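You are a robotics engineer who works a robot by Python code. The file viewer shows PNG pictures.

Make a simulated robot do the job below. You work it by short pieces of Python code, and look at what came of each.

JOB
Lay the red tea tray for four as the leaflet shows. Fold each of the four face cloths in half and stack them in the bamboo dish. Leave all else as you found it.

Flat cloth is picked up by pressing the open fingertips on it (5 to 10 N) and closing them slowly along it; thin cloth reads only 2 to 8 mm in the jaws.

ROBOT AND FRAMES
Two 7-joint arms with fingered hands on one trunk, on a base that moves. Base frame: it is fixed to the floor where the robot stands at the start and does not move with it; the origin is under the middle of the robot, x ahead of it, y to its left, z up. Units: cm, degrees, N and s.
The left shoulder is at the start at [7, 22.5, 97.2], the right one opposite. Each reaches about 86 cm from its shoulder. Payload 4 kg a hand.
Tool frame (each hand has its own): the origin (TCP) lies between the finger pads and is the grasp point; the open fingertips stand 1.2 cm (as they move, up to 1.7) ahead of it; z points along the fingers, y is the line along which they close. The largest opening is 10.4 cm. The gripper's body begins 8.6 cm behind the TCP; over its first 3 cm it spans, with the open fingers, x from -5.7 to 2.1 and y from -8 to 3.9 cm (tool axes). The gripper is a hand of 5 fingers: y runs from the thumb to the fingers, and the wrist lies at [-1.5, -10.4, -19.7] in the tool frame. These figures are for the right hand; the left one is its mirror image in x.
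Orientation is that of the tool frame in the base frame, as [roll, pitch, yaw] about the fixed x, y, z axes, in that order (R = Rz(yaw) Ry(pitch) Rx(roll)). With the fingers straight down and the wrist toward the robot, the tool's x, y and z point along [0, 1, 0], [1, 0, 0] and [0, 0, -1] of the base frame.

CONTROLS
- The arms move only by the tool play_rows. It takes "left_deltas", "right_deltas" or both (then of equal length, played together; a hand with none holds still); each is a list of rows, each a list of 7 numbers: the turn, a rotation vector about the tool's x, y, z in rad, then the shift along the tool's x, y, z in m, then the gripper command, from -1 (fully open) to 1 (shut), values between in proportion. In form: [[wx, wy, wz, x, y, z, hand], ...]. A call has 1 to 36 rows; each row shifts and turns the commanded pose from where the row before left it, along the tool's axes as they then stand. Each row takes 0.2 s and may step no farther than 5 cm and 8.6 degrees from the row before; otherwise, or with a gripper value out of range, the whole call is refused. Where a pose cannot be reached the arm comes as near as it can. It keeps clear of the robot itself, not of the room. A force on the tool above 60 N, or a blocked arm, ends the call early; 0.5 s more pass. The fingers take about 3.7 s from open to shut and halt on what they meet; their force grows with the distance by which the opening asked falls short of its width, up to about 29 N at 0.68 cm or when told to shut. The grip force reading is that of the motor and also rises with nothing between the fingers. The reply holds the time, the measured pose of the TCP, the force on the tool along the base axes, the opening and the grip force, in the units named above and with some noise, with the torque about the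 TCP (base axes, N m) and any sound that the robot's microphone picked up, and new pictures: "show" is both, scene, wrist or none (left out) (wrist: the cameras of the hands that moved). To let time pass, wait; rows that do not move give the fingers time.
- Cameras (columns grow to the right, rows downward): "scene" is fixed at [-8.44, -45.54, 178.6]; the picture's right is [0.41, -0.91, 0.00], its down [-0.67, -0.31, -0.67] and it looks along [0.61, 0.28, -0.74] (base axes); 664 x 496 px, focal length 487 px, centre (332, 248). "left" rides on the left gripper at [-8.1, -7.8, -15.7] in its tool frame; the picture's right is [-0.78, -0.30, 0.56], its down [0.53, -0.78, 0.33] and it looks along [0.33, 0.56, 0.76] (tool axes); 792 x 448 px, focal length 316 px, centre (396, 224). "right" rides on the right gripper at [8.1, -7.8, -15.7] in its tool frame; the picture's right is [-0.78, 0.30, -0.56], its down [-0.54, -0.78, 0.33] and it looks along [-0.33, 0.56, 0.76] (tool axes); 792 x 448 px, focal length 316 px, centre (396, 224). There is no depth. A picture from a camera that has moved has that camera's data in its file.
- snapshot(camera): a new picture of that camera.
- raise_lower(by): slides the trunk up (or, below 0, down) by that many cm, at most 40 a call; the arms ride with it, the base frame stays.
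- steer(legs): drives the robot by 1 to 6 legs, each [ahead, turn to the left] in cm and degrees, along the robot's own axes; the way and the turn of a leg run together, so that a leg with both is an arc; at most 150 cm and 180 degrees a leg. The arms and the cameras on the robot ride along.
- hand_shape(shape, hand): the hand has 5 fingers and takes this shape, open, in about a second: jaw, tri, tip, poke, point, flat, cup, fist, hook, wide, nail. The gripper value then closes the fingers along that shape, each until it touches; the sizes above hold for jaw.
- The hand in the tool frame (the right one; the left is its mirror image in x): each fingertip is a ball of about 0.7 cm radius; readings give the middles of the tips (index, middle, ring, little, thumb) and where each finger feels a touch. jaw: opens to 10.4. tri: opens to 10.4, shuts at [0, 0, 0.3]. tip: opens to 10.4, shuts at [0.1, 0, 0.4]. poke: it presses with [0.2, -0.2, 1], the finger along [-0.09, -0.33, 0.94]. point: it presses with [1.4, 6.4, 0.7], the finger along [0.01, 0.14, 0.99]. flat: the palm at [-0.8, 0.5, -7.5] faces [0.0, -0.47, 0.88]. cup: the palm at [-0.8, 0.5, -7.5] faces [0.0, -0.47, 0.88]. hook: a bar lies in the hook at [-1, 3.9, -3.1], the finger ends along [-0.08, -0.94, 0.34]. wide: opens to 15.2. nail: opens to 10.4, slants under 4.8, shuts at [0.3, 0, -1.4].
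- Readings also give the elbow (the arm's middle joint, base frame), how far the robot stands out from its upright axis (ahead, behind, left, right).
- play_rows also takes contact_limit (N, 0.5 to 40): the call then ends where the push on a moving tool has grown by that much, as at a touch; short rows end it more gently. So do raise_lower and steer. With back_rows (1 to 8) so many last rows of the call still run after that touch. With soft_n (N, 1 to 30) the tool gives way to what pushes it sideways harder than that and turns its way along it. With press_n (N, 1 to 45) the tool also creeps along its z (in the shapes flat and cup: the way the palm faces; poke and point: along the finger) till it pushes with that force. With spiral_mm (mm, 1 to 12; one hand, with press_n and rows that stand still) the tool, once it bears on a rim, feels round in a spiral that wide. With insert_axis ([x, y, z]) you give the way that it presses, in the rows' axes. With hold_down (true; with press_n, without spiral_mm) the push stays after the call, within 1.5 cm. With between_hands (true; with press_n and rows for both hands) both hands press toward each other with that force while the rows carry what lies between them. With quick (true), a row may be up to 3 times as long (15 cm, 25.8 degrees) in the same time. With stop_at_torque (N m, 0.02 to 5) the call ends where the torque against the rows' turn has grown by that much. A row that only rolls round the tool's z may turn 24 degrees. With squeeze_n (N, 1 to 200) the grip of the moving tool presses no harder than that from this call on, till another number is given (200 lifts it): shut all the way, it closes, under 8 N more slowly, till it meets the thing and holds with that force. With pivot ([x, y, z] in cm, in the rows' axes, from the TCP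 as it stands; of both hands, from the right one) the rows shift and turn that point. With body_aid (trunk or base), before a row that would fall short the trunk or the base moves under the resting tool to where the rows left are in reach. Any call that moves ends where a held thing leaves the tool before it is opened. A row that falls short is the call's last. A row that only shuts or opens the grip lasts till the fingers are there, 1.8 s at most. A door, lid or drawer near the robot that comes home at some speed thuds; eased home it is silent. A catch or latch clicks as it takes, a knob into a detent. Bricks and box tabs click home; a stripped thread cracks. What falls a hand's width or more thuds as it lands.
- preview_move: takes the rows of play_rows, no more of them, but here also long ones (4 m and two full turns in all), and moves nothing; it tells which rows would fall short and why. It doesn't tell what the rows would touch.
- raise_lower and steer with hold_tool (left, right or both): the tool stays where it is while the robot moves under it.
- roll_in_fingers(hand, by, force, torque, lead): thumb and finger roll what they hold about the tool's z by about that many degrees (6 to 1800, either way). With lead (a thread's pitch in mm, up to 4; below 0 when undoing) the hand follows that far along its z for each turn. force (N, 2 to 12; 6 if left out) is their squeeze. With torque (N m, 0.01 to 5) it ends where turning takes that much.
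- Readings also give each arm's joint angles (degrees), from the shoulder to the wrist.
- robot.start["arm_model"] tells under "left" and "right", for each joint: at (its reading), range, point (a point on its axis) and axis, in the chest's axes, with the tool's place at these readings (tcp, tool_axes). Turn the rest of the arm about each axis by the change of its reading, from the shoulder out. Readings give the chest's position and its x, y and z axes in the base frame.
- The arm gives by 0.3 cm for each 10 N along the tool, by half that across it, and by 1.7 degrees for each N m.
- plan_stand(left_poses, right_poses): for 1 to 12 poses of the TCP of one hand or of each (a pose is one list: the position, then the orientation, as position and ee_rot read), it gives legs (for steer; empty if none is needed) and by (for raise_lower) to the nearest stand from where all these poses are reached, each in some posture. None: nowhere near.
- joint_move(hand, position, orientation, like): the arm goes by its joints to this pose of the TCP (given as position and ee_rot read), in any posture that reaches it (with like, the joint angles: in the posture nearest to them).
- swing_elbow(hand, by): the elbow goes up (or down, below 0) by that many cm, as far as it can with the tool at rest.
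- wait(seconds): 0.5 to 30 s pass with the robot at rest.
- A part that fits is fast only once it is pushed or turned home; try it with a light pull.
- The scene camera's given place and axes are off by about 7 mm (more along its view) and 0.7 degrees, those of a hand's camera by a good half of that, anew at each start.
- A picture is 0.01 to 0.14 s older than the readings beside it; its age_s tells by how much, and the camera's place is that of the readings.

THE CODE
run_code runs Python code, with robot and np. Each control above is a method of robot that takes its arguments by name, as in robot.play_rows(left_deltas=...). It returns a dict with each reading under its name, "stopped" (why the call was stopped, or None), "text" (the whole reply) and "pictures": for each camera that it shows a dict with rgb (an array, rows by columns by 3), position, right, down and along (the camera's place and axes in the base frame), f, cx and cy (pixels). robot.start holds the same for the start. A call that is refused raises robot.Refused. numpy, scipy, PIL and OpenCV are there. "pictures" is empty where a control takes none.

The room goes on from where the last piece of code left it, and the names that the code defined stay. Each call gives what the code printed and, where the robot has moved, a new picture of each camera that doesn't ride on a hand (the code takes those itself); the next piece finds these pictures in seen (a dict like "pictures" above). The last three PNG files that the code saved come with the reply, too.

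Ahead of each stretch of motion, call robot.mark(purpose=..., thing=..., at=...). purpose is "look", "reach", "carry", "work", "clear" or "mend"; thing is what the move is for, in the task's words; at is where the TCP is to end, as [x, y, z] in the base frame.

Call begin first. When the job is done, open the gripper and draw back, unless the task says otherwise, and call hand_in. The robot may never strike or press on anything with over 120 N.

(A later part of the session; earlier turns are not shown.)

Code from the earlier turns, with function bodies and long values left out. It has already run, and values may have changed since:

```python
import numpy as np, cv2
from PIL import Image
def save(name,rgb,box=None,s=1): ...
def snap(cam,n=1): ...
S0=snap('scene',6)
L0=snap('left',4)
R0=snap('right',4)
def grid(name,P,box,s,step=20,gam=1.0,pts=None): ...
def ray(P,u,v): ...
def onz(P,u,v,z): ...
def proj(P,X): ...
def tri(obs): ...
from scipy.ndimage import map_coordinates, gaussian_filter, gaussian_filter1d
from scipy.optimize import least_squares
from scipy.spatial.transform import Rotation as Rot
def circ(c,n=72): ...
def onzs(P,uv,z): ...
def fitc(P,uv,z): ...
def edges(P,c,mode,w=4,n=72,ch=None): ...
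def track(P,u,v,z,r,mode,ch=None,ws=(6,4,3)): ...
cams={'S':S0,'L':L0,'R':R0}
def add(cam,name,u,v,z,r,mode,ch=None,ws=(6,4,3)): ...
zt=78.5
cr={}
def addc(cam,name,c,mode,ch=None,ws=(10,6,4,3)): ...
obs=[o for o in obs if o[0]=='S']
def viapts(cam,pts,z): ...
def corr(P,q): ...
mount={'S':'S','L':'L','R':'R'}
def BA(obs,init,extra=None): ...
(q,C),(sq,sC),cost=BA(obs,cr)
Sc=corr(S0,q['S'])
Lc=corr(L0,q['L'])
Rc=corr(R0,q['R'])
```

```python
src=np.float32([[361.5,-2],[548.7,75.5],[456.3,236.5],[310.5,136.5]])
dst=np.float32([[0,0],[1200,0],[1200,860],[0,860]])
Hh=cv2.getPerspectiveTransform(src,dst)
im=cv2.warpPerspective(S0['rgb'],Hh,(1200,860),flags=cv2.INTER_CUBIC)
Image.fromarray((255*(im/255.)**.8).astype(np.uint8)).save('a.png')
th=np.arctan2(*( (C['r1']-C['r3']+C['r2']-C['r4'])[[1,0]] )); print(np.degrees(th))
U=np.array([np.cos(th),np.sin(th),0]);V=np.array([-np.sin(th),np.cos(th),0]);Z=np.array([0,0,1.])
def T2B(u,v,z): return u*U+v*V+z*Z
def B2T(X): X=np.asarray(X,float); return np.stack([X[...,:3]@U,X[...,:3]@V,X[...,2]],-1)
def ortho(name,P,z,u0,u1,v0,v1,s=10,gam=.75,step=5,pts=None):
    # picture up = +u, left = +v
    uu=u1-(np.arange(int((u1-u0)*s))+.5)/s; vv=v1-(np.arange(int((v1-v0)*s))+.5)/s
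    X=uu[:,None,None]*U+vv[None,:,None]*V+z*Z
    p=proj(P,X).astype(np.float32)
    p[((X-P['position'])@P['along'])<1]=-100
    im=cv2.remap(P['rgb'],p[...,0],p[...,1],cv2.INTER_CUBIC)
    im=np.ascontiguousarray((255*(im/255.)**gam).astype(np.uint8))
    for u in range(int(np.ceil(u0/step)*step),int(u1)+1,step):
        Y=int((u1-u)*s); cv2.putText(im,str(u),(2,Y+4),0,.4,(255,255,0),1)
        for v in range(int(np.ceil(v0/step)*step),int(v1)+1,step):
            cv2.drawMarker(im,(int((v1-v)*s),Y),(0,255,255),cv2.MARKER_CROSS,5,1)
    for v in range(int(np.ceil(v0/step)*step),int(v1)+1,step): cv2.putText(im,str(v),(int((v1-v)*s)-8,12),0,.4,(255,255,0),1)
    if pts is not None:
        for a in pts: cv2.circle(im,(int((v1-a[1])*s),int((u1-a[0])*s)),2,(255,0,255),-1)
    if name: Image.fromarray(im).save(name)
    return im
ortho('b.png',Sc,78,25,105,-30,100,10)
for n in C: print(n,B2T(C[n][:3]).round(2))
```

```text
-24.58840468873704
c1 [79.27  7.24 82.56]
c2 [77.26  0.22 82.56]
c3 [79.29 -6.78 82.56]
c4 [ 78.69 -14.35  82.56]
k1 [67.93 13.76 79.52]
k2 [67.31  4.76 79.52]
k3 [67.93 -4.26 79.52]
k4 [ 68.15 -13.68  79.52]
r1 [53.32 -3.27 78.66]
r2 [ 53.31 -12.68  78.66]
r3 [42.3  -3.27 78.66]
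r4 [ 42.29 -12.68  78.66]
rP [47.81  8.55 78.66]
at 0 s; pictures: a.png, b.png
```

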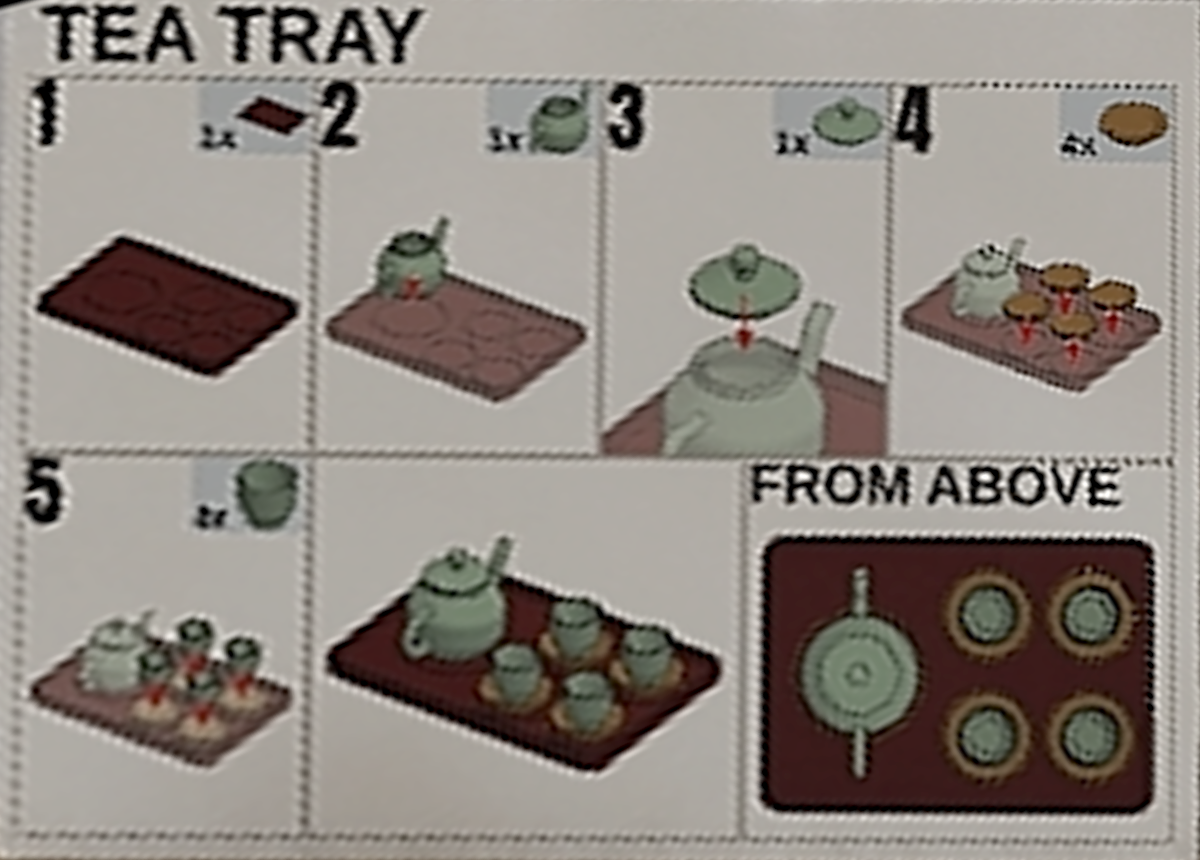

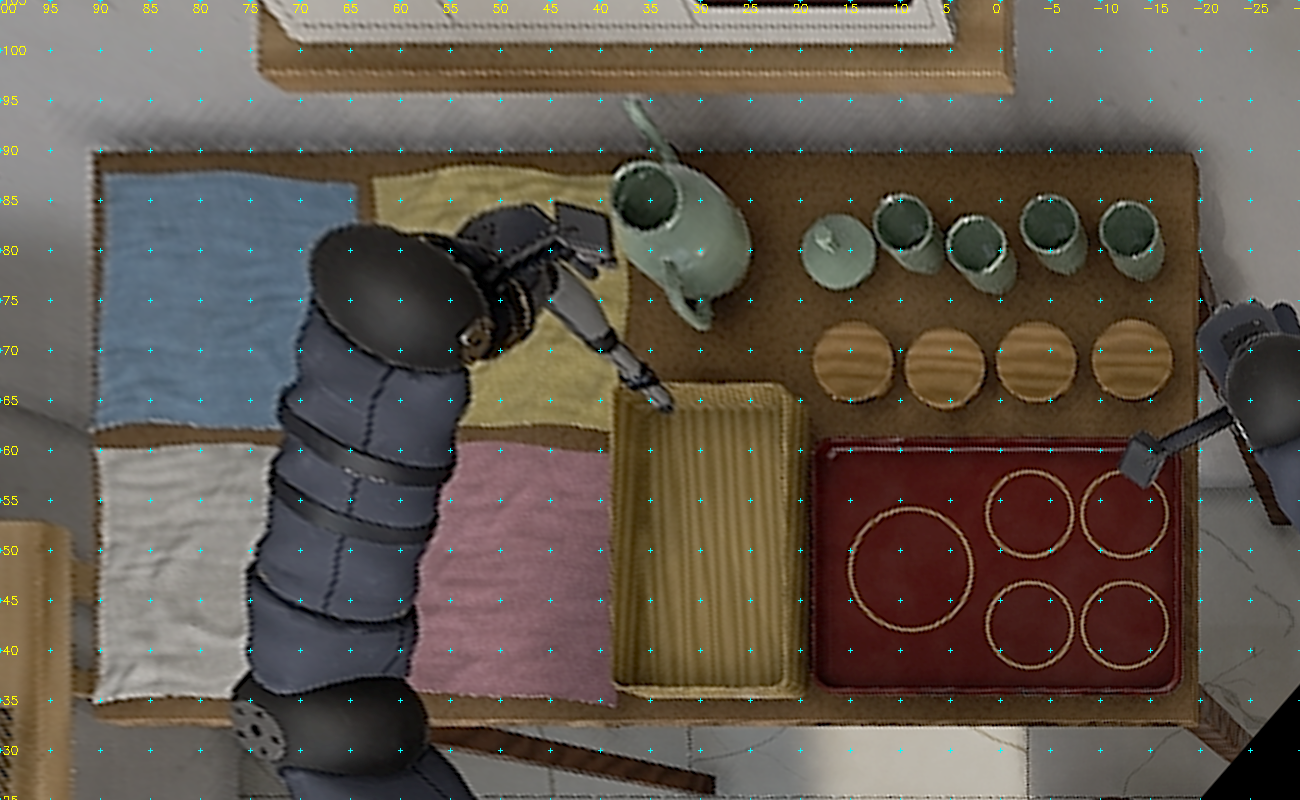

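```python
def t3(o): X,r=tri(o); return B2T(X).round(1),r
print('shelf R corner top?',t3([(Sc,461.5,253.5),(Lc,100,99)]))
print('shelf L corner top',t3([(Sc,296.5,135),(Lc,100,99)]))
print('shelf L corner bot',t3([(Sc,297,139),(Lc,128,113)]))
print('leaflet L corner',t3([(Sc,310.5,136.5),(Lc,114,48)]))
for n,P,u,v,z in [('wall floor',Rc,292,246,0),('wall floor',Rc,312,272,0),('leg',Rc,275,253,0),('leg',Rc,130,349,0),('cab',Rc,319,446,0),('cab',Rc,350,405,0),('cab',Rc,440,368,0),('cabtop',Rc,537,380,75),('cabtop',Rc,510,447,75),
  ('bench corner',Sc,152,159,78),('bench front',Sc,0,226,78),('bench back',Sc,130,136,78),('left wall floor',Sc,60,241,0),('left wall floor',Sc,0,270,0),('base?',Rc,28,390,10),('base?',Rc,20,425,10),('bin',Rc,325,326,30)]:
    print(n,B2T(onz(P,u,v,z)).round(1))
grid('a.png',S0,(0,0,664,496),2,step=50,gam=.6)
grid('b.png',S0,(305,175,400,270),10,step=10,gam=.8)
grid('c.png',L0,(370,90,560,240),6,step=10,gam=.8)
```

```text
shelf R corner top? (array([ 48.3, -18.7, 122.6]), [array([-55.2,  30.6]), array([ 25.7, 141.5])])
shelf L corner top (array([ 66.9,  31.4, 113.9]), [array([ 0.3, -0.1]), array([-0.3,  1.2])])
shelf L corner bot (array([ 67.1,  31.7, 112.5]), [array([ 0.1, -0. ]), array([-0. ,  0.2])])
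leaflet L corner (array([ 68.2,  28. , 114.6]), [array([ 0.1, -0. ]), array([-0.2,  0.4])])
wall floor [ 90.8 -17.4   0. ]
wall floor [ 90.9 -29.3   0. ]
leg [ 84.4 -16.1   0. ]
leg [ 39.5 -16.5   0. ]
cab [ 58.8 -73.5   0. ]
cab [ 73.2 -73.    0. ]
cab [110.1 -93.8   0. ]
cabtop [ 78.8 -63.5  75. ]
cabtop [ 66.7 -63.3  75. ]
bench corner [52.4 94.7 78. ]
bench front [ 4.1 94.8 78. ]
bench back [ 52.7 112.   78. ]
left wall floor [ 17.9 171.9   0. ]
left wall floor [-10.8 171.7   0. ]
base? [ 24.1 -12.9  10. ]
base? [ 20.4 -17.9  10. ]
bin [ 72.2 -41.2  30. ]
at 0 s; pictures: a.png, b.png, c.png
```

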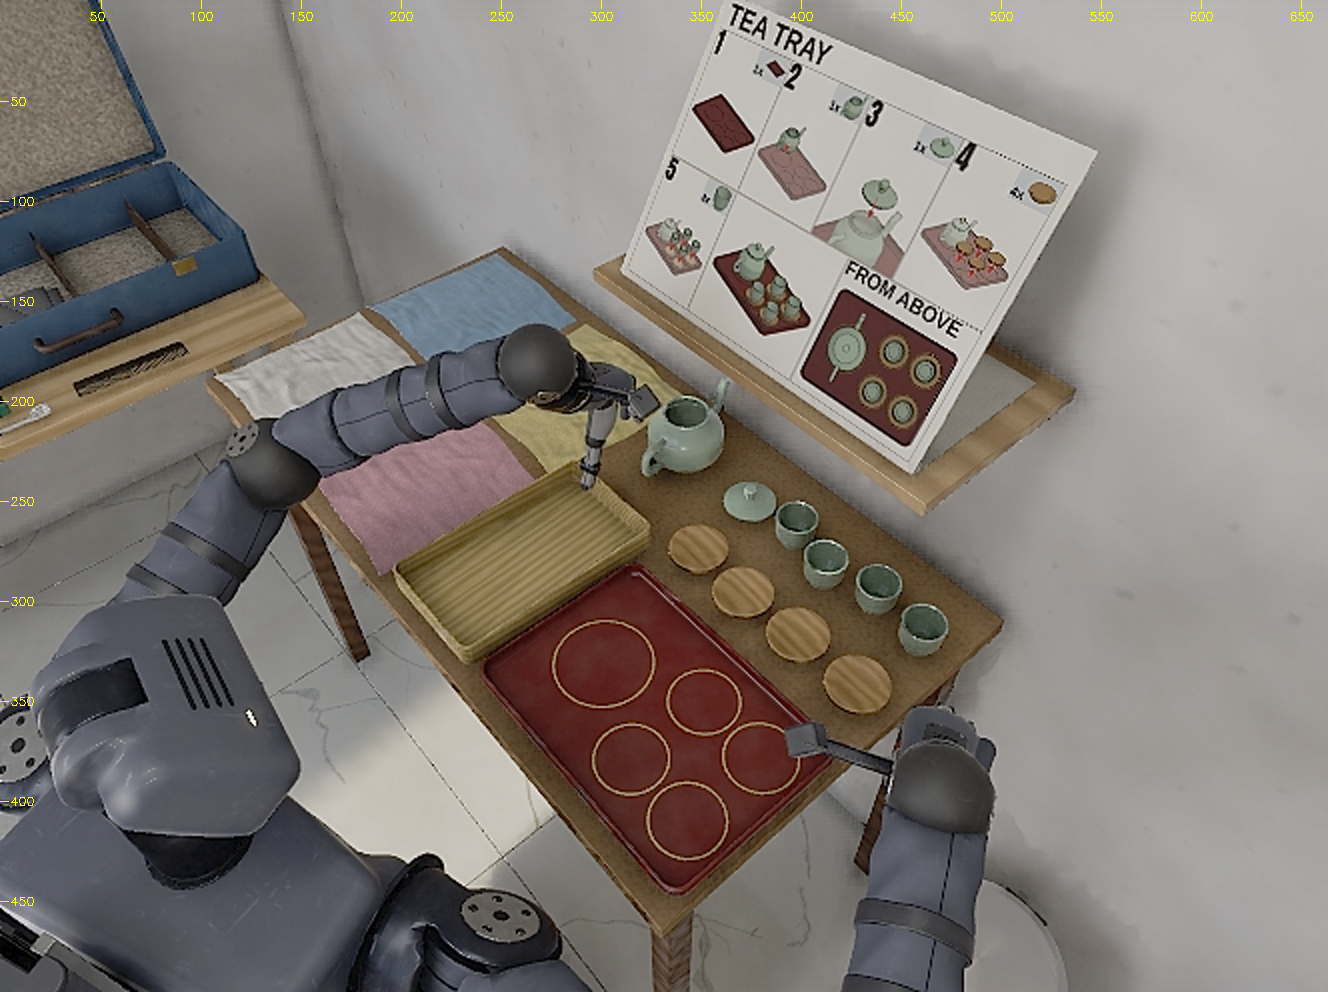

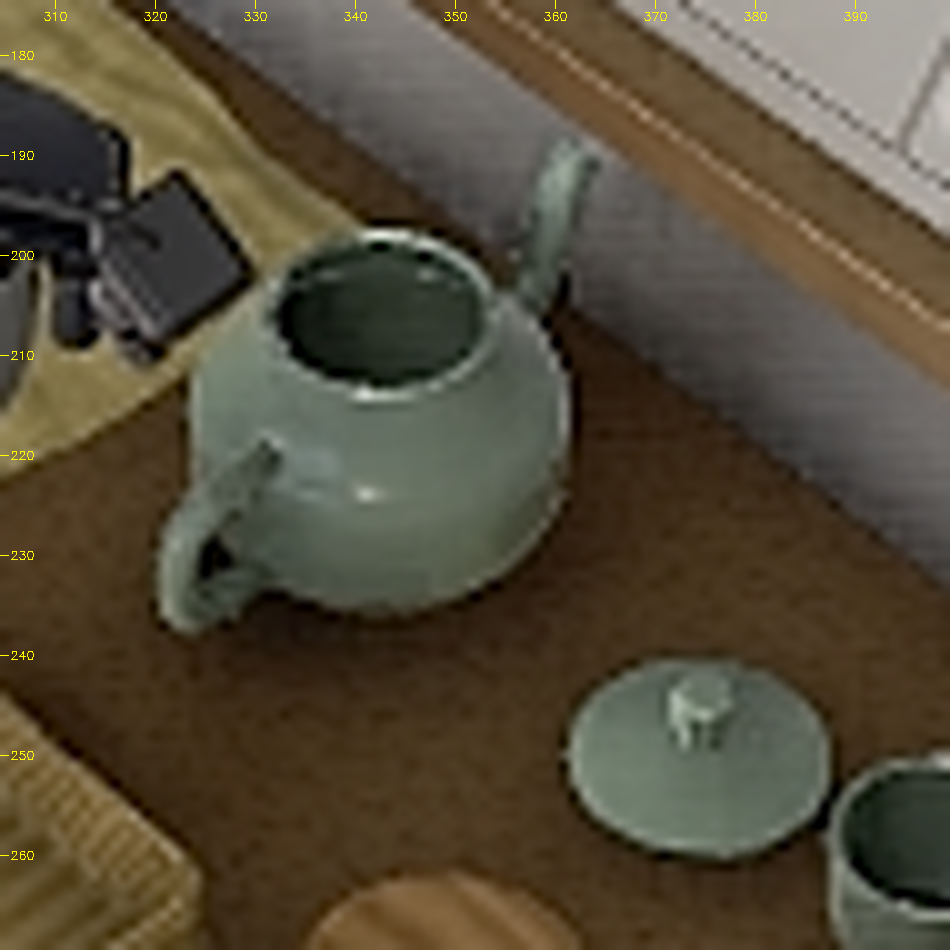

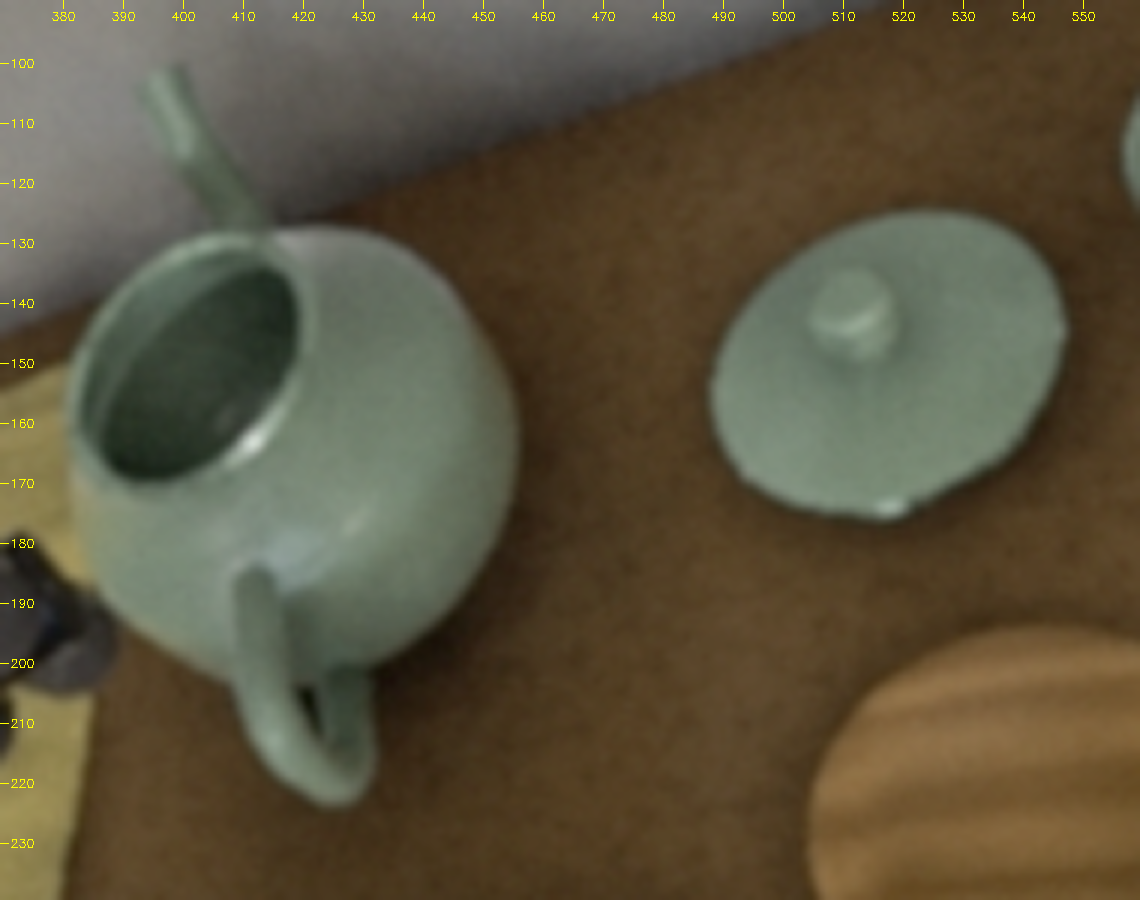

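```python
def fit2(sets,c0):
    def res(p):
        r=[]
        for P,e in sets:
            X=onzs(P,e,p[2]); r.append((np.linalg.norm(X[:,:2]-p[:2],axis=1)-p[3])*P['f']/((p[:3]-P['position'])@P['along']))
        return np.concatenate(r)
    s=least_squares(res,c0,loss='soft_l1',f_scale=.5); return s.x,np.sqrt(np.mean(s.fun**2))
b=lambda pts,x0,y0,s: np.array(pts)/s+[x0-.5,y0-.5]
eS=b([(380,235),(440,248),(480,280),(492,320),(470,365),(420,390),(370,395),(310,375),(272,335),(275,290),(320,250)],305,175,10)
eL=b([(235,240),(285,255),(308,310),(295,385),(250,445),(190,482),(140,490),(95,470),(75,410),(95,335),(150,272)],370,90,6)
pr,e=fit2([(Sc,eS),(Lc,eL)],[83.7,-6.9,86.6,3]); print('pot rim',pr.round(2),B2T(pr[:3]).round(2),e)
eS=b([(700,660),(780,682),(828,750),(800,820),(715,856),(620,833),(568,760),(605,690)],305,175,10)
eL=b([(925,210),(1020,240),(1066,325),(1020,445),(885,519),(770,500),(711,395),(760,290),(840,230)],370,90,6)
lid,e=fit2([(Sc,eS),(Lc,eL)],[77.8,-18.8,79.6,3.5]); print('lid',lid.round(2),B2T(lid[:3]).round(2),e)
eS=b([(700,673),(731,698),(703,722),(670,698)],305,175,10)
eL=b([(860,268),(892,297),(850,330),(811,312),(828,280),(880,318)],370,90,6)
kn,e=fit2([(Sc,eS),(Lc,eL)],[77.8,-18.8,82,.8]); print('knob',kn.round(2),B2T(kn[:3]).round(2),e)
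# body as spheroid
sil=[(Sc,b([(190,410),(205,360),(200,480),(300,598),(385,612),(470,592),(545,525),(571,420),(550,345)],305,175,10)),(Lc,b([(330,226),(420,255),(485,330),(519,440),(500,540),(430,630),(380,662),(200,668),(110,610),(75,510)],370,90,6))]
def res(p):
    r=[]
    for P,e in sil:
        for u,v in e:
            sc=np.array([1,1,p[3]/p[4]]); d=ray(P,u,v)*sc; d/=np.linalg.norm(d); o=(p[:3]-P['position'])*sc
            r.append(np.linalg.norm(o-d*(o@d))-p[3])
    return r
s=least_squares(res,[83.7,-6.9,82,5,4.5]); print('body',s.x.round(2),B2T(s.x[:3]).round(2),np.round(s.fun,2))
for n,a,c in [('spout',(570,155),(160,80)),('handle root',(270,452),(255,578)),('handle out',(178,560),(285,760)),('spout bend',(552,240),(200,170))]:
    print(n,t3([(Sc,*b(a,305,175,10)),(Lc,*b(c,370,90,6))]))
print('dish far-right top',t3([(Sc,323.5,262.5),(Lc,488,257)]),'far-left top',t3([(Sc,287.5,230.5),(Lc,374,268)]))
print('tray far-left',t3([(Sc,316.5,282),(Lc,519,299)]))
print('table edge pts',[B2T(onz(Sc,u,v,77.8)).round(1) for u,v in [(501,309.5),(330.5,467),(102.5,191.5),(250.5,122.5)]])
print('shelf R',B2T(onz(Sc,461.5,253.5,113.9)).round(1),B2T(onz(Sc,537.5,194.5,113.9)).round(1))
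print(robot.preview_move(left_deltas=[[0,0,0,0,-0.2,0,-1]]))
```

```text
pot rim [83.62 -6.87 86.62  3.15] [78.9  28.55 86.62] 0.22799263642650522
lid [ 78.17 -18.77  79.26   3.71] [78.89 15.46 79.26] 0.47202745132436336
knob [ 78.14 -18.81  81.75   0.8 ] [78.88 15.41 81.75] 0.38790649226395296
body [83.24 -7.02 82.55  5.43  4.98] [78.61 28.26 82.55] [-0.04 -0.08 -0.14  0.01 -0.06 -0.01  0.03 -0.    0.01 -0.    0.04 -0.09
 -0.    0.05  0.02  0.03  0.04  0.22 -0.04]
spout (array([86.9, 29.5, 87.2]), [array([0. , 0.1]), array([-0.3, -0.1])])
handle root (array([73.5, 27.1, 85.8]), [array([-0.,  0.]), array([-0. , -0.1])])
handle out (array([70.7, 27.9, 82.9]), [array([-0.4,  0. ]), array([ 0.5, -0.8])])
spout bend (array([87.3, 30.5, 83.4]), [array([-0.2, -0.8]), array([1.4, 0.6])])
dish far-right top (array([64. , 19.1, 82.2]), [array([ 0.7, -0.1]), array([-0.8,  1.3])]) far-left top (array([64.9, 36.2, 80.6]), [array([-0.3, -0.4]), array([ 0.9, -0. ])])
tray far-left (array([59.7, 16.7, 79.9]), [array([0.8, 0. ]), array([-1.2,  1.5])])
table edge pts [array([ 89.8, -19. ,  77.8]), array([ 32.7, -19.6,  77.8]), array([33. , 90.1, 77.8]), array([89.9, 91.2, 77.8])]
shelf R [ 66.5 -16.4 113.9] [ 90.4 -16.3 113.9]
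{'stopped': None, 'text': 'every row is in reach\nleft fingertips at the last pose, as now bent (base frame): [[46.4, -7.8, 100.3], [46.5, -6.1, 100.2], [46.6, -4.4, 100.6], [46.3, -2.9, 102.5], [34.7, -7.2, 100.4]]', 'every row is in reach': '', 'left fingertips at the last pose, as now bent (base frame)': [[46.4, -7.8, 100.3], [46.5, -6.1, 100.2], [46.6, -4.4, 100.6], [46.3, -2.9, 102.5], [34.7, -7.2, 100.4]], 'pictures': {}}
at 0 s; pictures: scene
```

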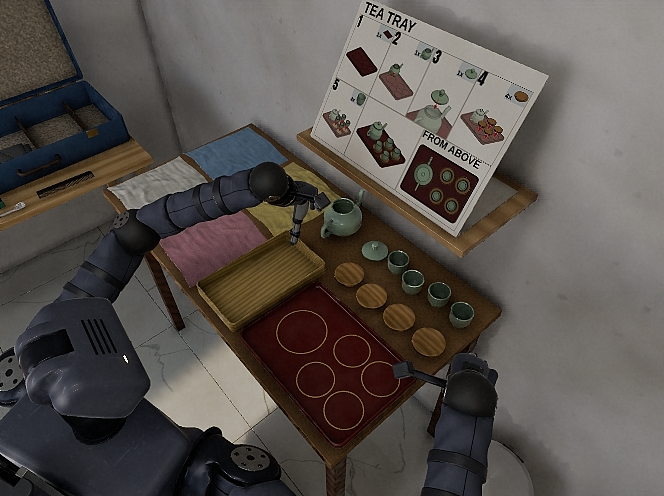

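```python
AM=robot.start['arm_model']
def fk(hand,qd):
    m=AM[hand]; Rm=np.eye(3); t=np.zeros(3); pts=[]
    for i in range(7):
        a=np.array(m['axis'][i]); a=a/np.linalg.norm(a); p=np.array(m['point'][i])
        pts.append(Rm@p+t)
        Ri=Rot.from_rotvec(a*np.radians(qd[i]-m['at'][i])).as_matrix()
        t=Rm@(p-Ri@p)+t; Rm=Rm@Ri
    return Rm@np.array(m['tcp'])+t, Rm@np.array(m['tool_axes']).T, np.array(pts)
def Rz(d): return Rot.from_euler('z',d,degrees=True).as_matrix()
TB=np.stack([U,V,Z],1); THD=np.degrees(th)
def ori(psi,tilt=0,pitch=0):
    "table frame; psi heading of tool y; tilt about tool y; pitch about tool x"
    c,s=np.cos(np.radians(psi)),np.sin(np.radians(psi))
    R=np.array([[-s,c,0],[c,s,0],[0,0,-1.]]).T
    return R@Rot.from_euler('y',tilt,degrees=True).as_matrix()@Rot.from_euler('x',pitch,degrees=True).as_matrix()
def ik(hand,stand,p,R,q0,reg=0.003):
    u,v,h,zc=stand; Rc_=Rz(h); pc=Rc_.T@(np.array(p)-[u,v,zc]); Rr=Rc_.T@R
    lo,hi=np.array(AM[hand]['range']).T
    def f(qd):
        a,Rm,_=fk(hand,qd); return np.r_[a-pc,20*Rot.from_matrix(Rm@Rr.T).as_rotvec(),reg*(qd-q0)]
    s=least_squares(f,np.clip(q0,lo+3,hi-3),bounds=(lo+2,hi-2))
    _,_,pts=fk(hand,s.x); W=lambda a: Rc_@a+[u,v,zc]
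    return s.x,np.linalg.norm(s.fun[:6]),W(pts[3]),W(pts[5])
qR=np.array(AM['right']['at']); qL=np.array(AM['left']['at'])
print(fk('right',qR)[1].round(2), (TB@ori(-THD)).round(2))
qn=np.array([70,50,-50,80,70,-70,30.])
def chk(hand,stand,items):
    for n,p,R in items:
        qq,e,el,w=ik(hand,stand,p,R,qn); print(f'{hand[0]} {n:10s}',qq.round(0),round(e,2),'el',el.round(0),'wr',w.round(0))
st=(13,45,10,100)
chk('right',st,[('pot',(78.9,28.5,81.5),ori(98,-15)),('pot',(78.9,28.5,81.5),ori(98,15)),('rP',(47.8,8.5,82),ori(90,-15)),('lid',(78.9,15.4,81),ori(0)),('lid2',(47.8,8.5,91),ori(0)),('k4',(68,-13.7,79),ori(0)),('c4',(78.7,-14.3,81),ori(-15)),('r3',(42.3,-3.3,80),ori(0)),('r4',(42.3,-12.7,80),ori(0))])
st=(13,45,-10,100)
chk('right',st,[('pinkN',(39,50,79),ori(90)),('whiteN',(39,77,79),ori(90)),('blueN',(66,77,79),ori(90,-15)),('yelN',(66,50,79),ori(90,-15)),('dishN',(40,24,80),ori(90)),('dishNup',(40,32,95),ori(90))])
chk('left',st,[('pinkF',(57,50,79),ori(-90)),('whiteF',(57,77,79),ori(-90)),('blueF',(84,77,79),ori(-90,15)),('yelF',(84,50,79),ori(-90,15)),('dishF',(59,24,80),ori(-90)),('dishFup',(59,32,95),ori(-90))])
```

```text
[[-0.  1. -0.]
 [ 1.  0.  0.]
 [ 0. -0. -1.]] [[ 0.  1.  0.]
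 [ 1.  0.  0.]
 [ 0.  0. -1.]]
r pot        [ 64.  45. -43.  75.  94. -85. -72.] 0.0 el [50.  6. 91.] wr [ 77.  18. 101.]
r pot        [  81.   24.  -45.   26.   88. -111.  -77.] 0.02 el [56. 18. 97.] wr [ 87.  19. 100.]
r rP         [ 97. 121. -91. 125. 123. -75. -84.] 0.01 el [14. -7. 98.] wr [ 44.  -2. 101.]
r lid        [ 63.  65. -54.  96.  59. -73.  37.] 0.0 el [43. -2. 94.] wr [ 68.  14. 101.]
r lid2       [ 89. 125. -61. 142.  96. -75.  30.] 0.27 el [ 11.  -6. 101.] wr [ 38.   7. 111.]
r k4         [ 66.  98. -72.  79. 101. -48. -11.] 0.0 el [ 27.  -9. 102.] wr [ 58. -15.  99.]
r c4         [ 63.  76. -50.  58.  74. -61.   5.] 0.0 el [38. -5. 97.] wr [ 68. -13. 101.]
r r3         [ 88. 145. -90. 131.  94. -53.  -5.] 0.56 el [  2.  -1. 101.] wr [ 33.  -5. 100.]
r r4         [ 98. 142. -91. 112.  99. -62. -23.] 0.0 el [ 4. -2. 96.] wr [ 32. -14. 100.]
r pinkN      [ 68.  14. -76. 131.  71. -74.  12.] 0.0 el [45. 11. 89.] wr [41. 40. 99.]
r whiteN     [ 80. -21. -90.  94.  69. -50.  19.] 4.54 el [48. 30. 95.] wr [42. 60. 97.]
r blueN      [ 84. -21. -90.  61.  81. -38. -22.] 6.17 el [48. 30. 97.] wr [59. 59. 96.]
r yelN       [ 72.   7. -69.  86.  76. -67. -33.] 0.0 el [47. 14. 90.] wr [62. 40. 98.]
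r dishN      [ 51.  67. -47. 138. 106. -74. -36.] 0.0 el [ 22. -10.  92.] wr [ 42.  14. 100.]
r dishNup    [ 77.  40. -40. 133. 115. -90.  -3.] 0.0 el [38. -3. 95.] wr [ 42.  22. 115.]
l pinkF      [ 58.  53. -53. 121.  91. -73. -20.] 0.0 el [47. 88. 90.] wr [58. 60. 99.]
l whiteF     [ 63.  94. -67. 108. 126. -72. -72.] 0.01 el [ 30.  99. 101.] wr [59. 87. 99.]
l blueF      [ 68.  47. -39.  46.  92. -89. -93.] 0.01 el [50. 85. 93.] wr [80. 87. 98.]
l yelF       [ 70.  29. -51.  62.  84. -74. -62.] 0.01 el [54. 75. 91.] wr [80. 60. 98.]
l dishF      [ 72.   9. -68.  89.  75. -72.  -6.] 0.0 el [55. 64. 91.] wr [ 60.  34. 100.]
l dishFup    [ 84.  17. -56.  96.  89. -86.  -3.] 0.0 el [57. 68. 98.] wr [ 60.  42. 115.]
at 0 s; pictures: none, as the robot has not moved
```

```python
def margin(hand,stand,p,R):
    "best posture over the elbow circle: (score, dist, j2, elbow z)"
    u,v,h,zc=stand; sg=1 if hand=='left' else -1
    w=np.array(p)+R@[1.5*sg,-10.4,-19.7]; w=Rz(h).T@(w-[u,v,zc])-[7,22.5*sg,0]
    d=np.linalg.norm(w); a,bb=33.05,31.05
    if d>63.9 or d<19: return -10-abs(d-41),d,0,0
    n=w/d; x=(a*a-bb*bb+d*d)/(2*d); r=np.sqrt(a*a-x*x)
    e1=np.cross(n,Z); e1/=np.linalg.norm(e1); e2=np.cross(e1,n)
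    t=np.linspace(0,2*np.pi,72); E=x*n+r*(np.outer(np.cos(t),e1)+np.outer(np.sin(t),e2))
    j2=np.degrees(np.arcsin(sg*E[:,1]/a)); ez=E[:,2]+zc
    s=np.minimum(j2+23,(ez-88)*2); i=s.argmax()
    return min(s[i],(63.5-d)*4,(d-20.5)*2),d,j2[i],ez[i]
def clothposes(tr=-8,tl=12):
    it=[]
    for n,uu,vv in [('pink',48,50),('white',48,77),('yel',75,50),('blue',75,77)]:
        it+=[('right',n,(uu-9,vv,79),ori(90,tr)),('left',n,(uu+9,vv,79),ori(-90,tl))]
    it+=[('right','dishup',(41,23,92),ori(90,tr)),('left','dishup',(59,23,92),ori(-90,tl,-15)),('right','dish',(41,31,81),ori(90,tr)),('left','dish',(59,31,81),ori(-90,tl,-15))]
    return it
print(ori(-90,0,-15).round(2))
it=clothposes(); out=[]
for u in range(6,19,2):
  for v in range(44,66,2):
    for h in range(-30,11,5):
      for zc in (97,103,109):
        out.append((min(margin(hd,(u,v,h,zc),p,R)[0] for hd,n,p,R in it),u,v,h,zc))
out.sort(reverse=True); print(np.round(out[:12],1))
for hd,n,p,R in it: print(hd,n,np.round(margin(hd,out[0][1:],p,R),1))
r=robot.preview_move(left_deltas=[[0,0,0.5,0,-0.2,0,-1]]); print(r['text'])
```

```text
[[ 1.    0.    0.  ]
 [ 0.   -0.97 -0.26]
 [ 0.    0.26 -0.97]]
[[  7.1  14.   64.  -15.  109. ]
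 [  5.7  14.   60.  -10.  109. ]
 [  5.5  12.   64.  -15.   97. ]
 [  5.5  16.   62.  -15.  109. ]
 [  5.4  16.   64.  -15.  109. ]
 [  5.4  14.   64.  -15.  103. ]
 [  5.4  14.   62.  -10.  109. ]
 [  5.3  12.   64.  -15.  103. ]
 [  5.1  12.   60.  -10.  103. ]
 [  5.   12.   60.  -10.   97. ]
 [  4.8  14.   64.  -15.   97. ]
 [  4.5  18.   64.  -20.  109. ]]
right pink [  9.1  25.   34.5 118.4]
left pink [ 34.7  37.9  22.9 110.9]
right white [15.8 36.2 -7.2 96.7]
left white [ 18.8  29.9  48.3 124.3]
right yel [ 42.6  50.9  19.6 110.2]
left yel [ 11.9  60.5  10.3 105. ]
right blue [  7.1  57.2 -15.9 101.2]
left blue [ 30.5  55.9  34.6 115.9]
right dishup [ 33.8  37.4  54.8 127.3]
left dishup [ 11.5  55.  -11.5 107.9]
right dish [ 24.7  32.8  49.8 124.9]
left dish [ 25.2  49.9   2.2 102. ]
every row is in reach
left fingertips at the last pose, as now bent (base frame): [[45.4, -10.5, 100.3], [46.3, -9.1, 100.2], [47.2, -7.6, 100.6], [47.7, -6.2, 102.5], [35.4, -4.4, 100.4]]
at 0 s; pictures: scene
```

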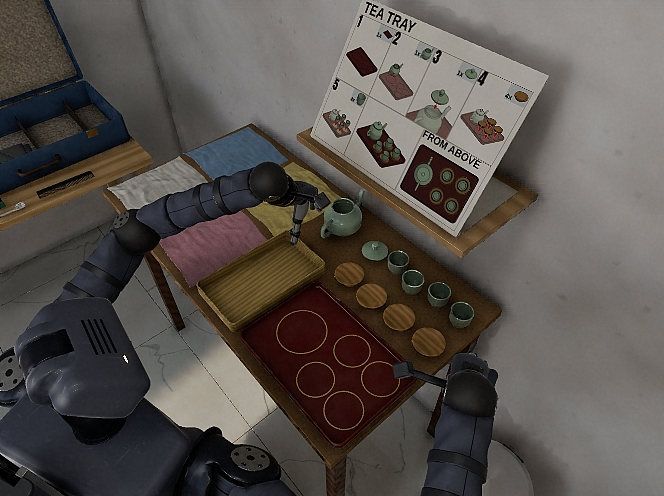

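```python
tea=[('pot',(78.9,28.5,81.5),ori(-82,12)),('rP',(47.8,8.5,82.3),ori(-90,12)),('rPup',(47.8,8.5,88),ori(-90,12)),('lid',(78.9,15.4,81.5),ori(-10)),('lidP',(47.8,8.5,92),ori(-30)),
('k1',(68,13.8,79),ori(-25)),('k4',(68,-13.7,79),ori(-25)),('c1',(79.3,7.2,81),ori(-20)),('c4',(78.7,-14.3,81),ori(-25)),('r3',(42.3,-3.3,80),ori(-25)),('r4',(42.3,-12.7,80),ori(-25)),('r4up',(42.3,-12.7,88),ori(-25)),('r2',(53.3,-12.7,80),ori(-25))]
def arcend(u,v,h,d,t):
    if abs(t)<1e-6: return u+d*np.cos(np.radians(h)),v+d*np.sin(np.radians(h)),h
    ch=d*np.sin(np.radians(t/2))/np.radians(t/2); a=np.radians(h+t/2); return u+ch*np.cos(a),v+ch*np.sin(a),h+t
out=[]
for d in range(4,17):
    for t in range(-50,1,3):
        for zc in (97,101,105,109):
            s=(*arcend(0,0,-THD,d,t),zc); out.append((min(margin('left',s,p,R)[0] for n,p,R in tea),d,t,*s))
out.sort(reverse=True); print(np.round(out[:14],1))
for s in [out[0][3:],(*arcend(0,0,-THD,11,-32),105)]:
    print(s)
    for n,p,R in tea: print(n,np.round(margin('left',s,p,R),1))
```

```text
[[ 10.8  10.  -29.    9.7   1.7  -4.4  97. ]
 [ 10.4  11.  -29.   10.7   1.9  -4.4  97. ]
 [ 10.4  13.  -26.   12.6   2.6  -1.4  97. ]
 [ 10.2   8.  -32.    7.8   1.2  -7.4  97. ]
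 [ 10.    8.  -32.    7.8   1.2  -7.4 101. ]
 [  9.8   6.  -35.    5.9   0.7 -10.4 101. ]
 [  9.7  12.  -29.   11.7   2.1  -4.4  97. ]
 [  9.6   9.  -32.    8.8   1.3  -7.4  97. ]
 [  9.6  14.  -26.   13.6   2.8  -1.4  97. ]
 [  9.4  10.  -29.    9.7   1.7  -4.4 101. ]
 [  9.3   6.  -35.    5.9   0.7 -10.4  97. ]
 [  9.2  12.  -26.   11.7   2.4  -1.4  97. ]
 [  9.    7.  -35.    6.8   0.9 -10.4  97. ]
 [  8.9  12.  -26.   11.7   2.4  -1.4 101. ]]
(np.float64(9.740629893710095), np.float64(1.7330367020154647), np.float64(-4.4115953112629605), 97)
pot [ 20.2  58.5  25.4 111.3]
rP [ 14.1  27.6  36.7 119.3]
rPup [ 17.3  29.1  40.4 119.4]
lid [ 47.5  50.9  24.5 112.5]
lidP [ 13.2  27.1  40.9 118.9]
k1 [ 41.   41.   31.9 114.7]
k4 [ 24.6  51.6   1.6 100.4]
c1 [ 41.4  53.   19.8 108.7]
c4 [10.8 60.8 -9.7 99.4]
r3 [ 11.2  26.1  11.6 107.5]
r4 [ 18.9  34.2  -4.1 102.1]
r4up [ 21.3  35.7  -1.7 114.7]
r2 [ 26.8  40.3   3.8 101.7]
(np.float64(10.73583906078759), np.float64(1.621420698225839), np.float64(-7.4115953112629605), 105)
pot [ 27.8  56.5  33.3 116.4]
rP [  9.3  25.1  42.9 121.1]
rPup [  9.1  25.1  47.  122.5]
lid [ 54.9  48.7  31.9 115.8]
lidP [  2.3  21.7  44.7 122.6]
k1 [ 37.6  39.3  35.9 118.6]
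k4 [ 29.1  49.9   6.2 102.6]
c1 [ 47.9  50.8  24.9 113.3]
c4 [ 19.1  58.7  -2.3 102.2]
r3 [  8.7  24.9  11.6 105.6]
r4 [20.8 33.1 -2.2 98.5]
r4up [ 20.4  32.8  -2.6 110.1]
r2 [ 29.5  38.7   6.5 103.2]
at 0 s; pictures: none, as the robot has not moved
```

```python
last=dict(robot.start)
WMAX={'left':10.4,'right':10.4}; GW={'left':10.4,'right':10.4}
def state(hand,r=None):
    r=r or last
    R=TB.T@Rot.from_euler('xyz',r[hand+'_ee_rot'],degrees=True).as_matrix()
    e=Rot.from_matrix(ori(0).T@R).as_euler('ZYX',degrees=True)
    return np.r_[B2T(r[hand+'_position']),-e[0],e[1],e[2],GW[hand]]
def show(r,hands=('left',)):
    print('t',r.get('time'),'stopped:',r.get('stopped'))
    for h in hands:
        print(h,state(h,r)[:6].round(2),'w',r[h+'_width'],'gf',r[h+'_grasp_force'],'F',(TB.T@r[h+'_force']).round(1),'el',B2T(r[h+'_elbow']).round(0),'q',r[h+'_joint angles'])
    std={'stopped','text','time','pictures','trunk travel left (down, up)','robot x, y, heading','stands out','chest position','chest axes'}
    for k,v in r.items():
        if k in std: continue
        if any(k==h+'_'+s for h in ('left','right') for s in ('position','ee_rot','force','wrist_torque','width','grasp_force','shape','fingertips','joint angles','elbow')): continue
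        print('  ',k,':',v)
def upd(r,hands=('left',),quiet=False):
    global last
    last=r
    if not quiet: show(r,hands)
    return r
def mark(purpose,thing,p): robot.mark(purpose=purpose,thing=thing,at=[round(float(a),1) for a in T2B(*p[:3])])
def traj(Wp,speeds,rad=3.0,acc=1.0):
    "Wp: (n, 7*k) waypoints incl. start; speeds cm/row for each leg; returns sampled states"
    Wp=np.array(Wp,float); k=Wp.shape[1]//7
    def ln(d):
        d=np.atleast_2d(d).reshape(-1,k,7)
        return np.max(np.maximum(np.linalg.norm(d[...,:3],axis=2),np.linalg.norm(d[...,3:6],axis=2)/2.0),1)
    n=len(Wp); L=np.maximum(ln(np.diff(Wp,axis=0)),1e-3)
    speeds=np.broadcast_to(speeds,n-1); rad=np.broadcast_to(rad,max(n-2,0))
    pts=[Wp[0]]; vm=[speeds[0]]
    def line(a,bb,v):
        for t in np.linspace(0,1,max(int(ln(bb-a)[0]*10),2)+1)[1:]: pts.append(a+(bb-a)*t); vm.append(v)
    for i in range(1,n-1):
        r=rad[i-1]; a=Wp[i]+(Wp[i-1]-Wp[i])*min(r/L[i-1],.5 if i>1 else 1); c=Wp[i]+(Wp[i+1]-Wp[i])*min(r/L[i],.5 if i<n-2 else 1)
        line(pts[-1],a,speeds[i-1])
        for t in np.linspace(0,1,31)[1:]:
            pts.append((1-t)**2*a+2*t*(1-t)*Wp[i]+t*t*c); vm.append(min(speeds[i-1]*(1-t)+speeds[i]*t,max(1.,r*.8)))
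    line(pts[-1],Wp[-1],speeds[-1])
    pts=np.array(pts); ds=np.maximum(ln(np.diff(pts,axis=0)),1e-6); v=np.array(vm,float); v[0]=v[-1]=.15
    for i in range(1,len(v)): v[i]=min(v[i],np.sqrt(v[i-1]**2+2*acc*ds[i-1]))
    for i in range(len(v)-2,-1,-1): v[i]=min(v[i],np.sqrt(v[i+1]**2+2*acc*ds[i]))
    t=np.r_[0,np.cumsum(2*ds/(v[1:]+v[:-1]))]; N=max(int(np.ceil(t[-1])),1)
    ts=np.linspace(0,t[-1],N+1)
    return np.stack([np.interp(ts,t,pts[:,j]) for j in range(7*k)],1)
def torows(S,hand):
    rows=[]
    for a,bb in zip(S[:-1],S[1:]):
        Ra,Rb=ori(*a[3:6]),ori(*bb[3:6])
        rows.append([*map(float,Rot.from_matrix(Ra.T@Rb).as_rotvec()),*map(float,Ra.T@(bb[:3]-a[:3])/100),float(np.clip(1-2*bb[6]/WMAX[hand],-1,1))])
    return rows
def fill(s0,wps):
    W=[s0]
    for w in wps:
        x=W[-1].copy()
        for i,a in enumerate(w):
            if a is not None: x[i]=a
        W.append(x)
    return np.array(W)
def go(wps,speeds=3.5,rad=3.,hand='left',dry=False,acc=1.0,**kw):
    S=traj(fill(state(hand),wps),speeds,rad,acc); rows=torows(S,hand)
    if dry:
        print(len(rows),robot.preview_move(**{hand+'_deltas':rows[:36]})['text']); return S
    for i in range(0,len(rows),36):
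        r=robot.play_rows(**{hand+'_deltas':rows[i:i+36]},**kw); GW[hand]=S[min(i+36,len(rows))][6]
        upd(r,(hand,))
        if r['stopped']: break
    return r
def grip(w,n=1,hand='left',**kw):
    g=float(np.clip(1-2*w/WMAX[hand],-1,1)); r=robot.play_rows(**{hand+'_deltas':[[0,0,0,0,0,0,g]]*n},**kw); GW[hand]=w
    return upd(r,(hand,))
def look(cam='left',n=3):
    return corr(snap(cam,n),q[{'left':'L','right':'R','scene':'S'}[cam]])
print(state('left'))
mark('reach','teapot',state('left'))
r=upd(robot.steer(legs=[[10,-29]],hold_tool='left'),('left','right'))
print(r['robot x, y, heading'],B2T(r['chest position']))
```

```text
[ 5.81495649e+01  1.86577225e+01  1.00550000e+02  2.45884047e+01
 -1.27222187e-14  1.00000000e-01  1.04000000e+01]
t 5.1 stopped: None
left [ 5.8200e+01  1.8690e+01  1.0052e+02  2.4590e+01  0.0000e+00 -1.0000e-01] w 10.37 gf 0.0 F [ 0.9 -0.6 -0.7] el [ 42.  44. 109.] q [116.4, 45.2, -76.7, 114.1, 81.9, -115.3, 90.0]
right [ 42.87 -49.57  95.19  -4.61   0.3    0.1 ] w 10.37 gf 0.0 F [-0.7 -0.1 -0.2] el [  2. -49. 110.] q [47.3, 122.2, -32.6, 114.2, 114.3, -61.0, 5.8]
[9.64, -2.58, -29.1] [ 9.80038647  1.70227053 97.29      ]
at 5 s; pictures: scene
```

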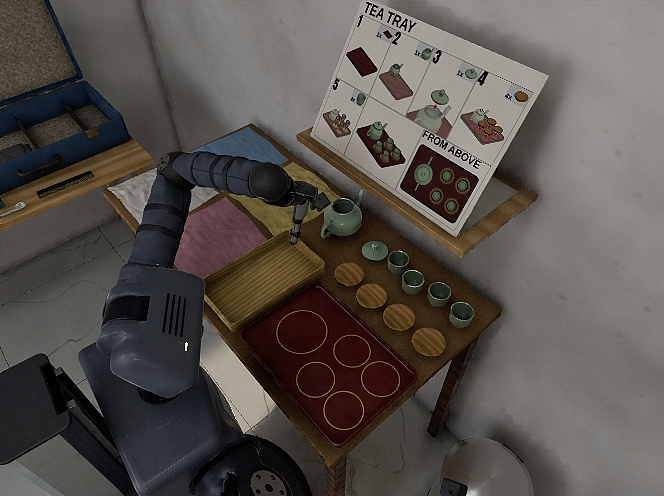

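```python
np.set_printoptions(suppress=True,linewidth=170)
def spheres(hand,s):
    sg=1 if hand=='left' else -1; R=ori(*s[3:6])
    L=[((1.5,-10.4,-19.7),3.9),((1.5,-7.1,-15.3),4.2),((1.5,-4,-11.2),4.2),((0,1,-9),3.0),((3.2,1,-9),3.0),((-8.1,-7.8,-16.5),3.3),((0,5,-5),2.2),((4,5,-5),2.2)]
    return [(s[:3]+R@(np.array(c)*[sg,1,1]),r) for c,r in L]
def dbox(p,lo,hi): return np.linalg.norm(np.maximum(np.maximum(np.array(lo)-p,p-np.array(hi)),0))
def clear(S,hand='left'):
    d=[min(dbox(c,(66.5,-16.5,112.3),(91,31.8,114.5))-r for c,r in spheres(hand,s)) for s in S]
    w=[min(90.7-c[0]-r for c,r in spheres(hand,s)) for s in S]
    print('shelf clearance',round(min(d),1),'at row',int(np.argmin(d)),'wall',round(min(w),1))
mark('reach','teapot',(78.9,28.5,81.5))
r=upd(robot.hand_shape(shape='wide',hand='left')); print(r['left_fingertips']); WMAX['left']=15.2; GW['left']=15.2
wp=[(62,30,92.5,-55,6,0,14.5),(77,29.2,90.5,-82,12,0,14)]
S=go(wp,rad=7,dry=True); clear(S)
```

```text
t 6.0 stopped: None
left [ 58.2   18.68 100.52  24.59   0.    -0.1 ] w 15.0 gf 0.1 F [ 0.9 -0.6 -0.7] el [ 42.  44. 109.] q [116.4, 45.2, -76.7, 114.1, 81.9, -115.3, 90.0]
[[-0.63, 8.07, -1.37], [1.07, 8.25, -1.18], [2.82, 7.89, -1.32], [4.48, 7.41, -3.3], [0.01, -8.21, -1.42]]
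19 every row is in reach
left fingertips at the last pose, as now bent (base frame): [[79.0, -13.0, 91.7], [80.6, -13.5, 91.9], [82.3, -13.7, 92.4], [83.6, -13.6, 94.7], [84.2, 2.6, 91.9]]
shelf clearance 2.6 at row 15 wall 8.0
at 6 s; pictures: scene
```

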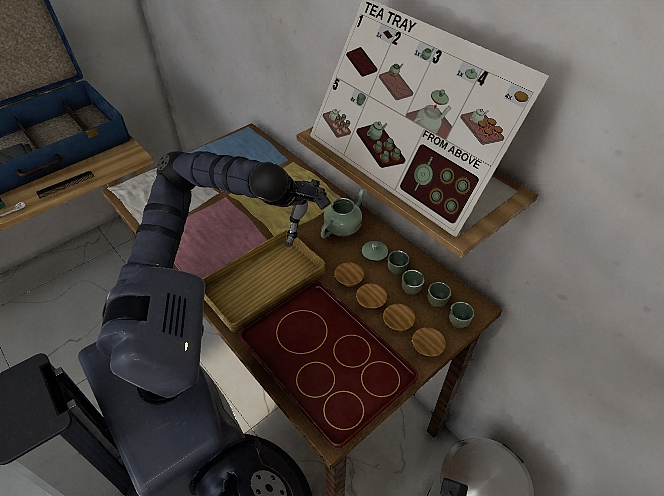

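```python
wp=[(62,30.5,92,-55,6,0,14.5),(77,29.2,89.5,-82,12,0,14)]
clear(traj(fill(state('left'),wp),3.5,7))
r=go(wp,rad=7); print(r['left_fingertips'])
L1raw=snap('left',3); L1=corr(L1raw,q['L'])
def cT(u,v,z,r,n=48): return circ(np.r_[T2B(u,v,z),r],n)
def tips(r,hand='left'):
    s=state(hand,r); return np.array([T2B(*(s[:3]+ori(*s[3:6])@np.array(t))) for t in r[hand+'_fingertips']])
pts=np.vstack([proj(L1,circ(pr)),proj(L1,circ(lid)),proj(L1,circ(kn,16)),proj(L1,tips(r))]+[proj(L1,circ(C[n],48)) for n in ('c1','c2','c3','c4','k1','k2','k3','k4')])
grid('a.png',L1,(0,0,792,448),2,step=40,gam=.8,pts=pts)
```

```text
shelf clearance 3.4 at row 15 wall 8.0
t 10.2 stopped: None
left [ 76.99  29.23  89.46 -82.01  11.7    0.1 ] w 14.12 gf 0.0 F [-0.3  0.1 -3. ] el [ 44.  45. 101.] q [97.3, 47.7, -79.4, 58.1, 115.5, -81.5, -69.3]
   left joints allow a turn about the tool's z of : [40.0, -220.0]
[[-0.6, 7.75, -0.96], [1.11, 7.67, -0.82], [2.68, 7.79, -1.24], [4.55, 7.34, -3.27], [-0.11, -7.8, -1.0]]
at 10 s; pictures: scene, a.png
```

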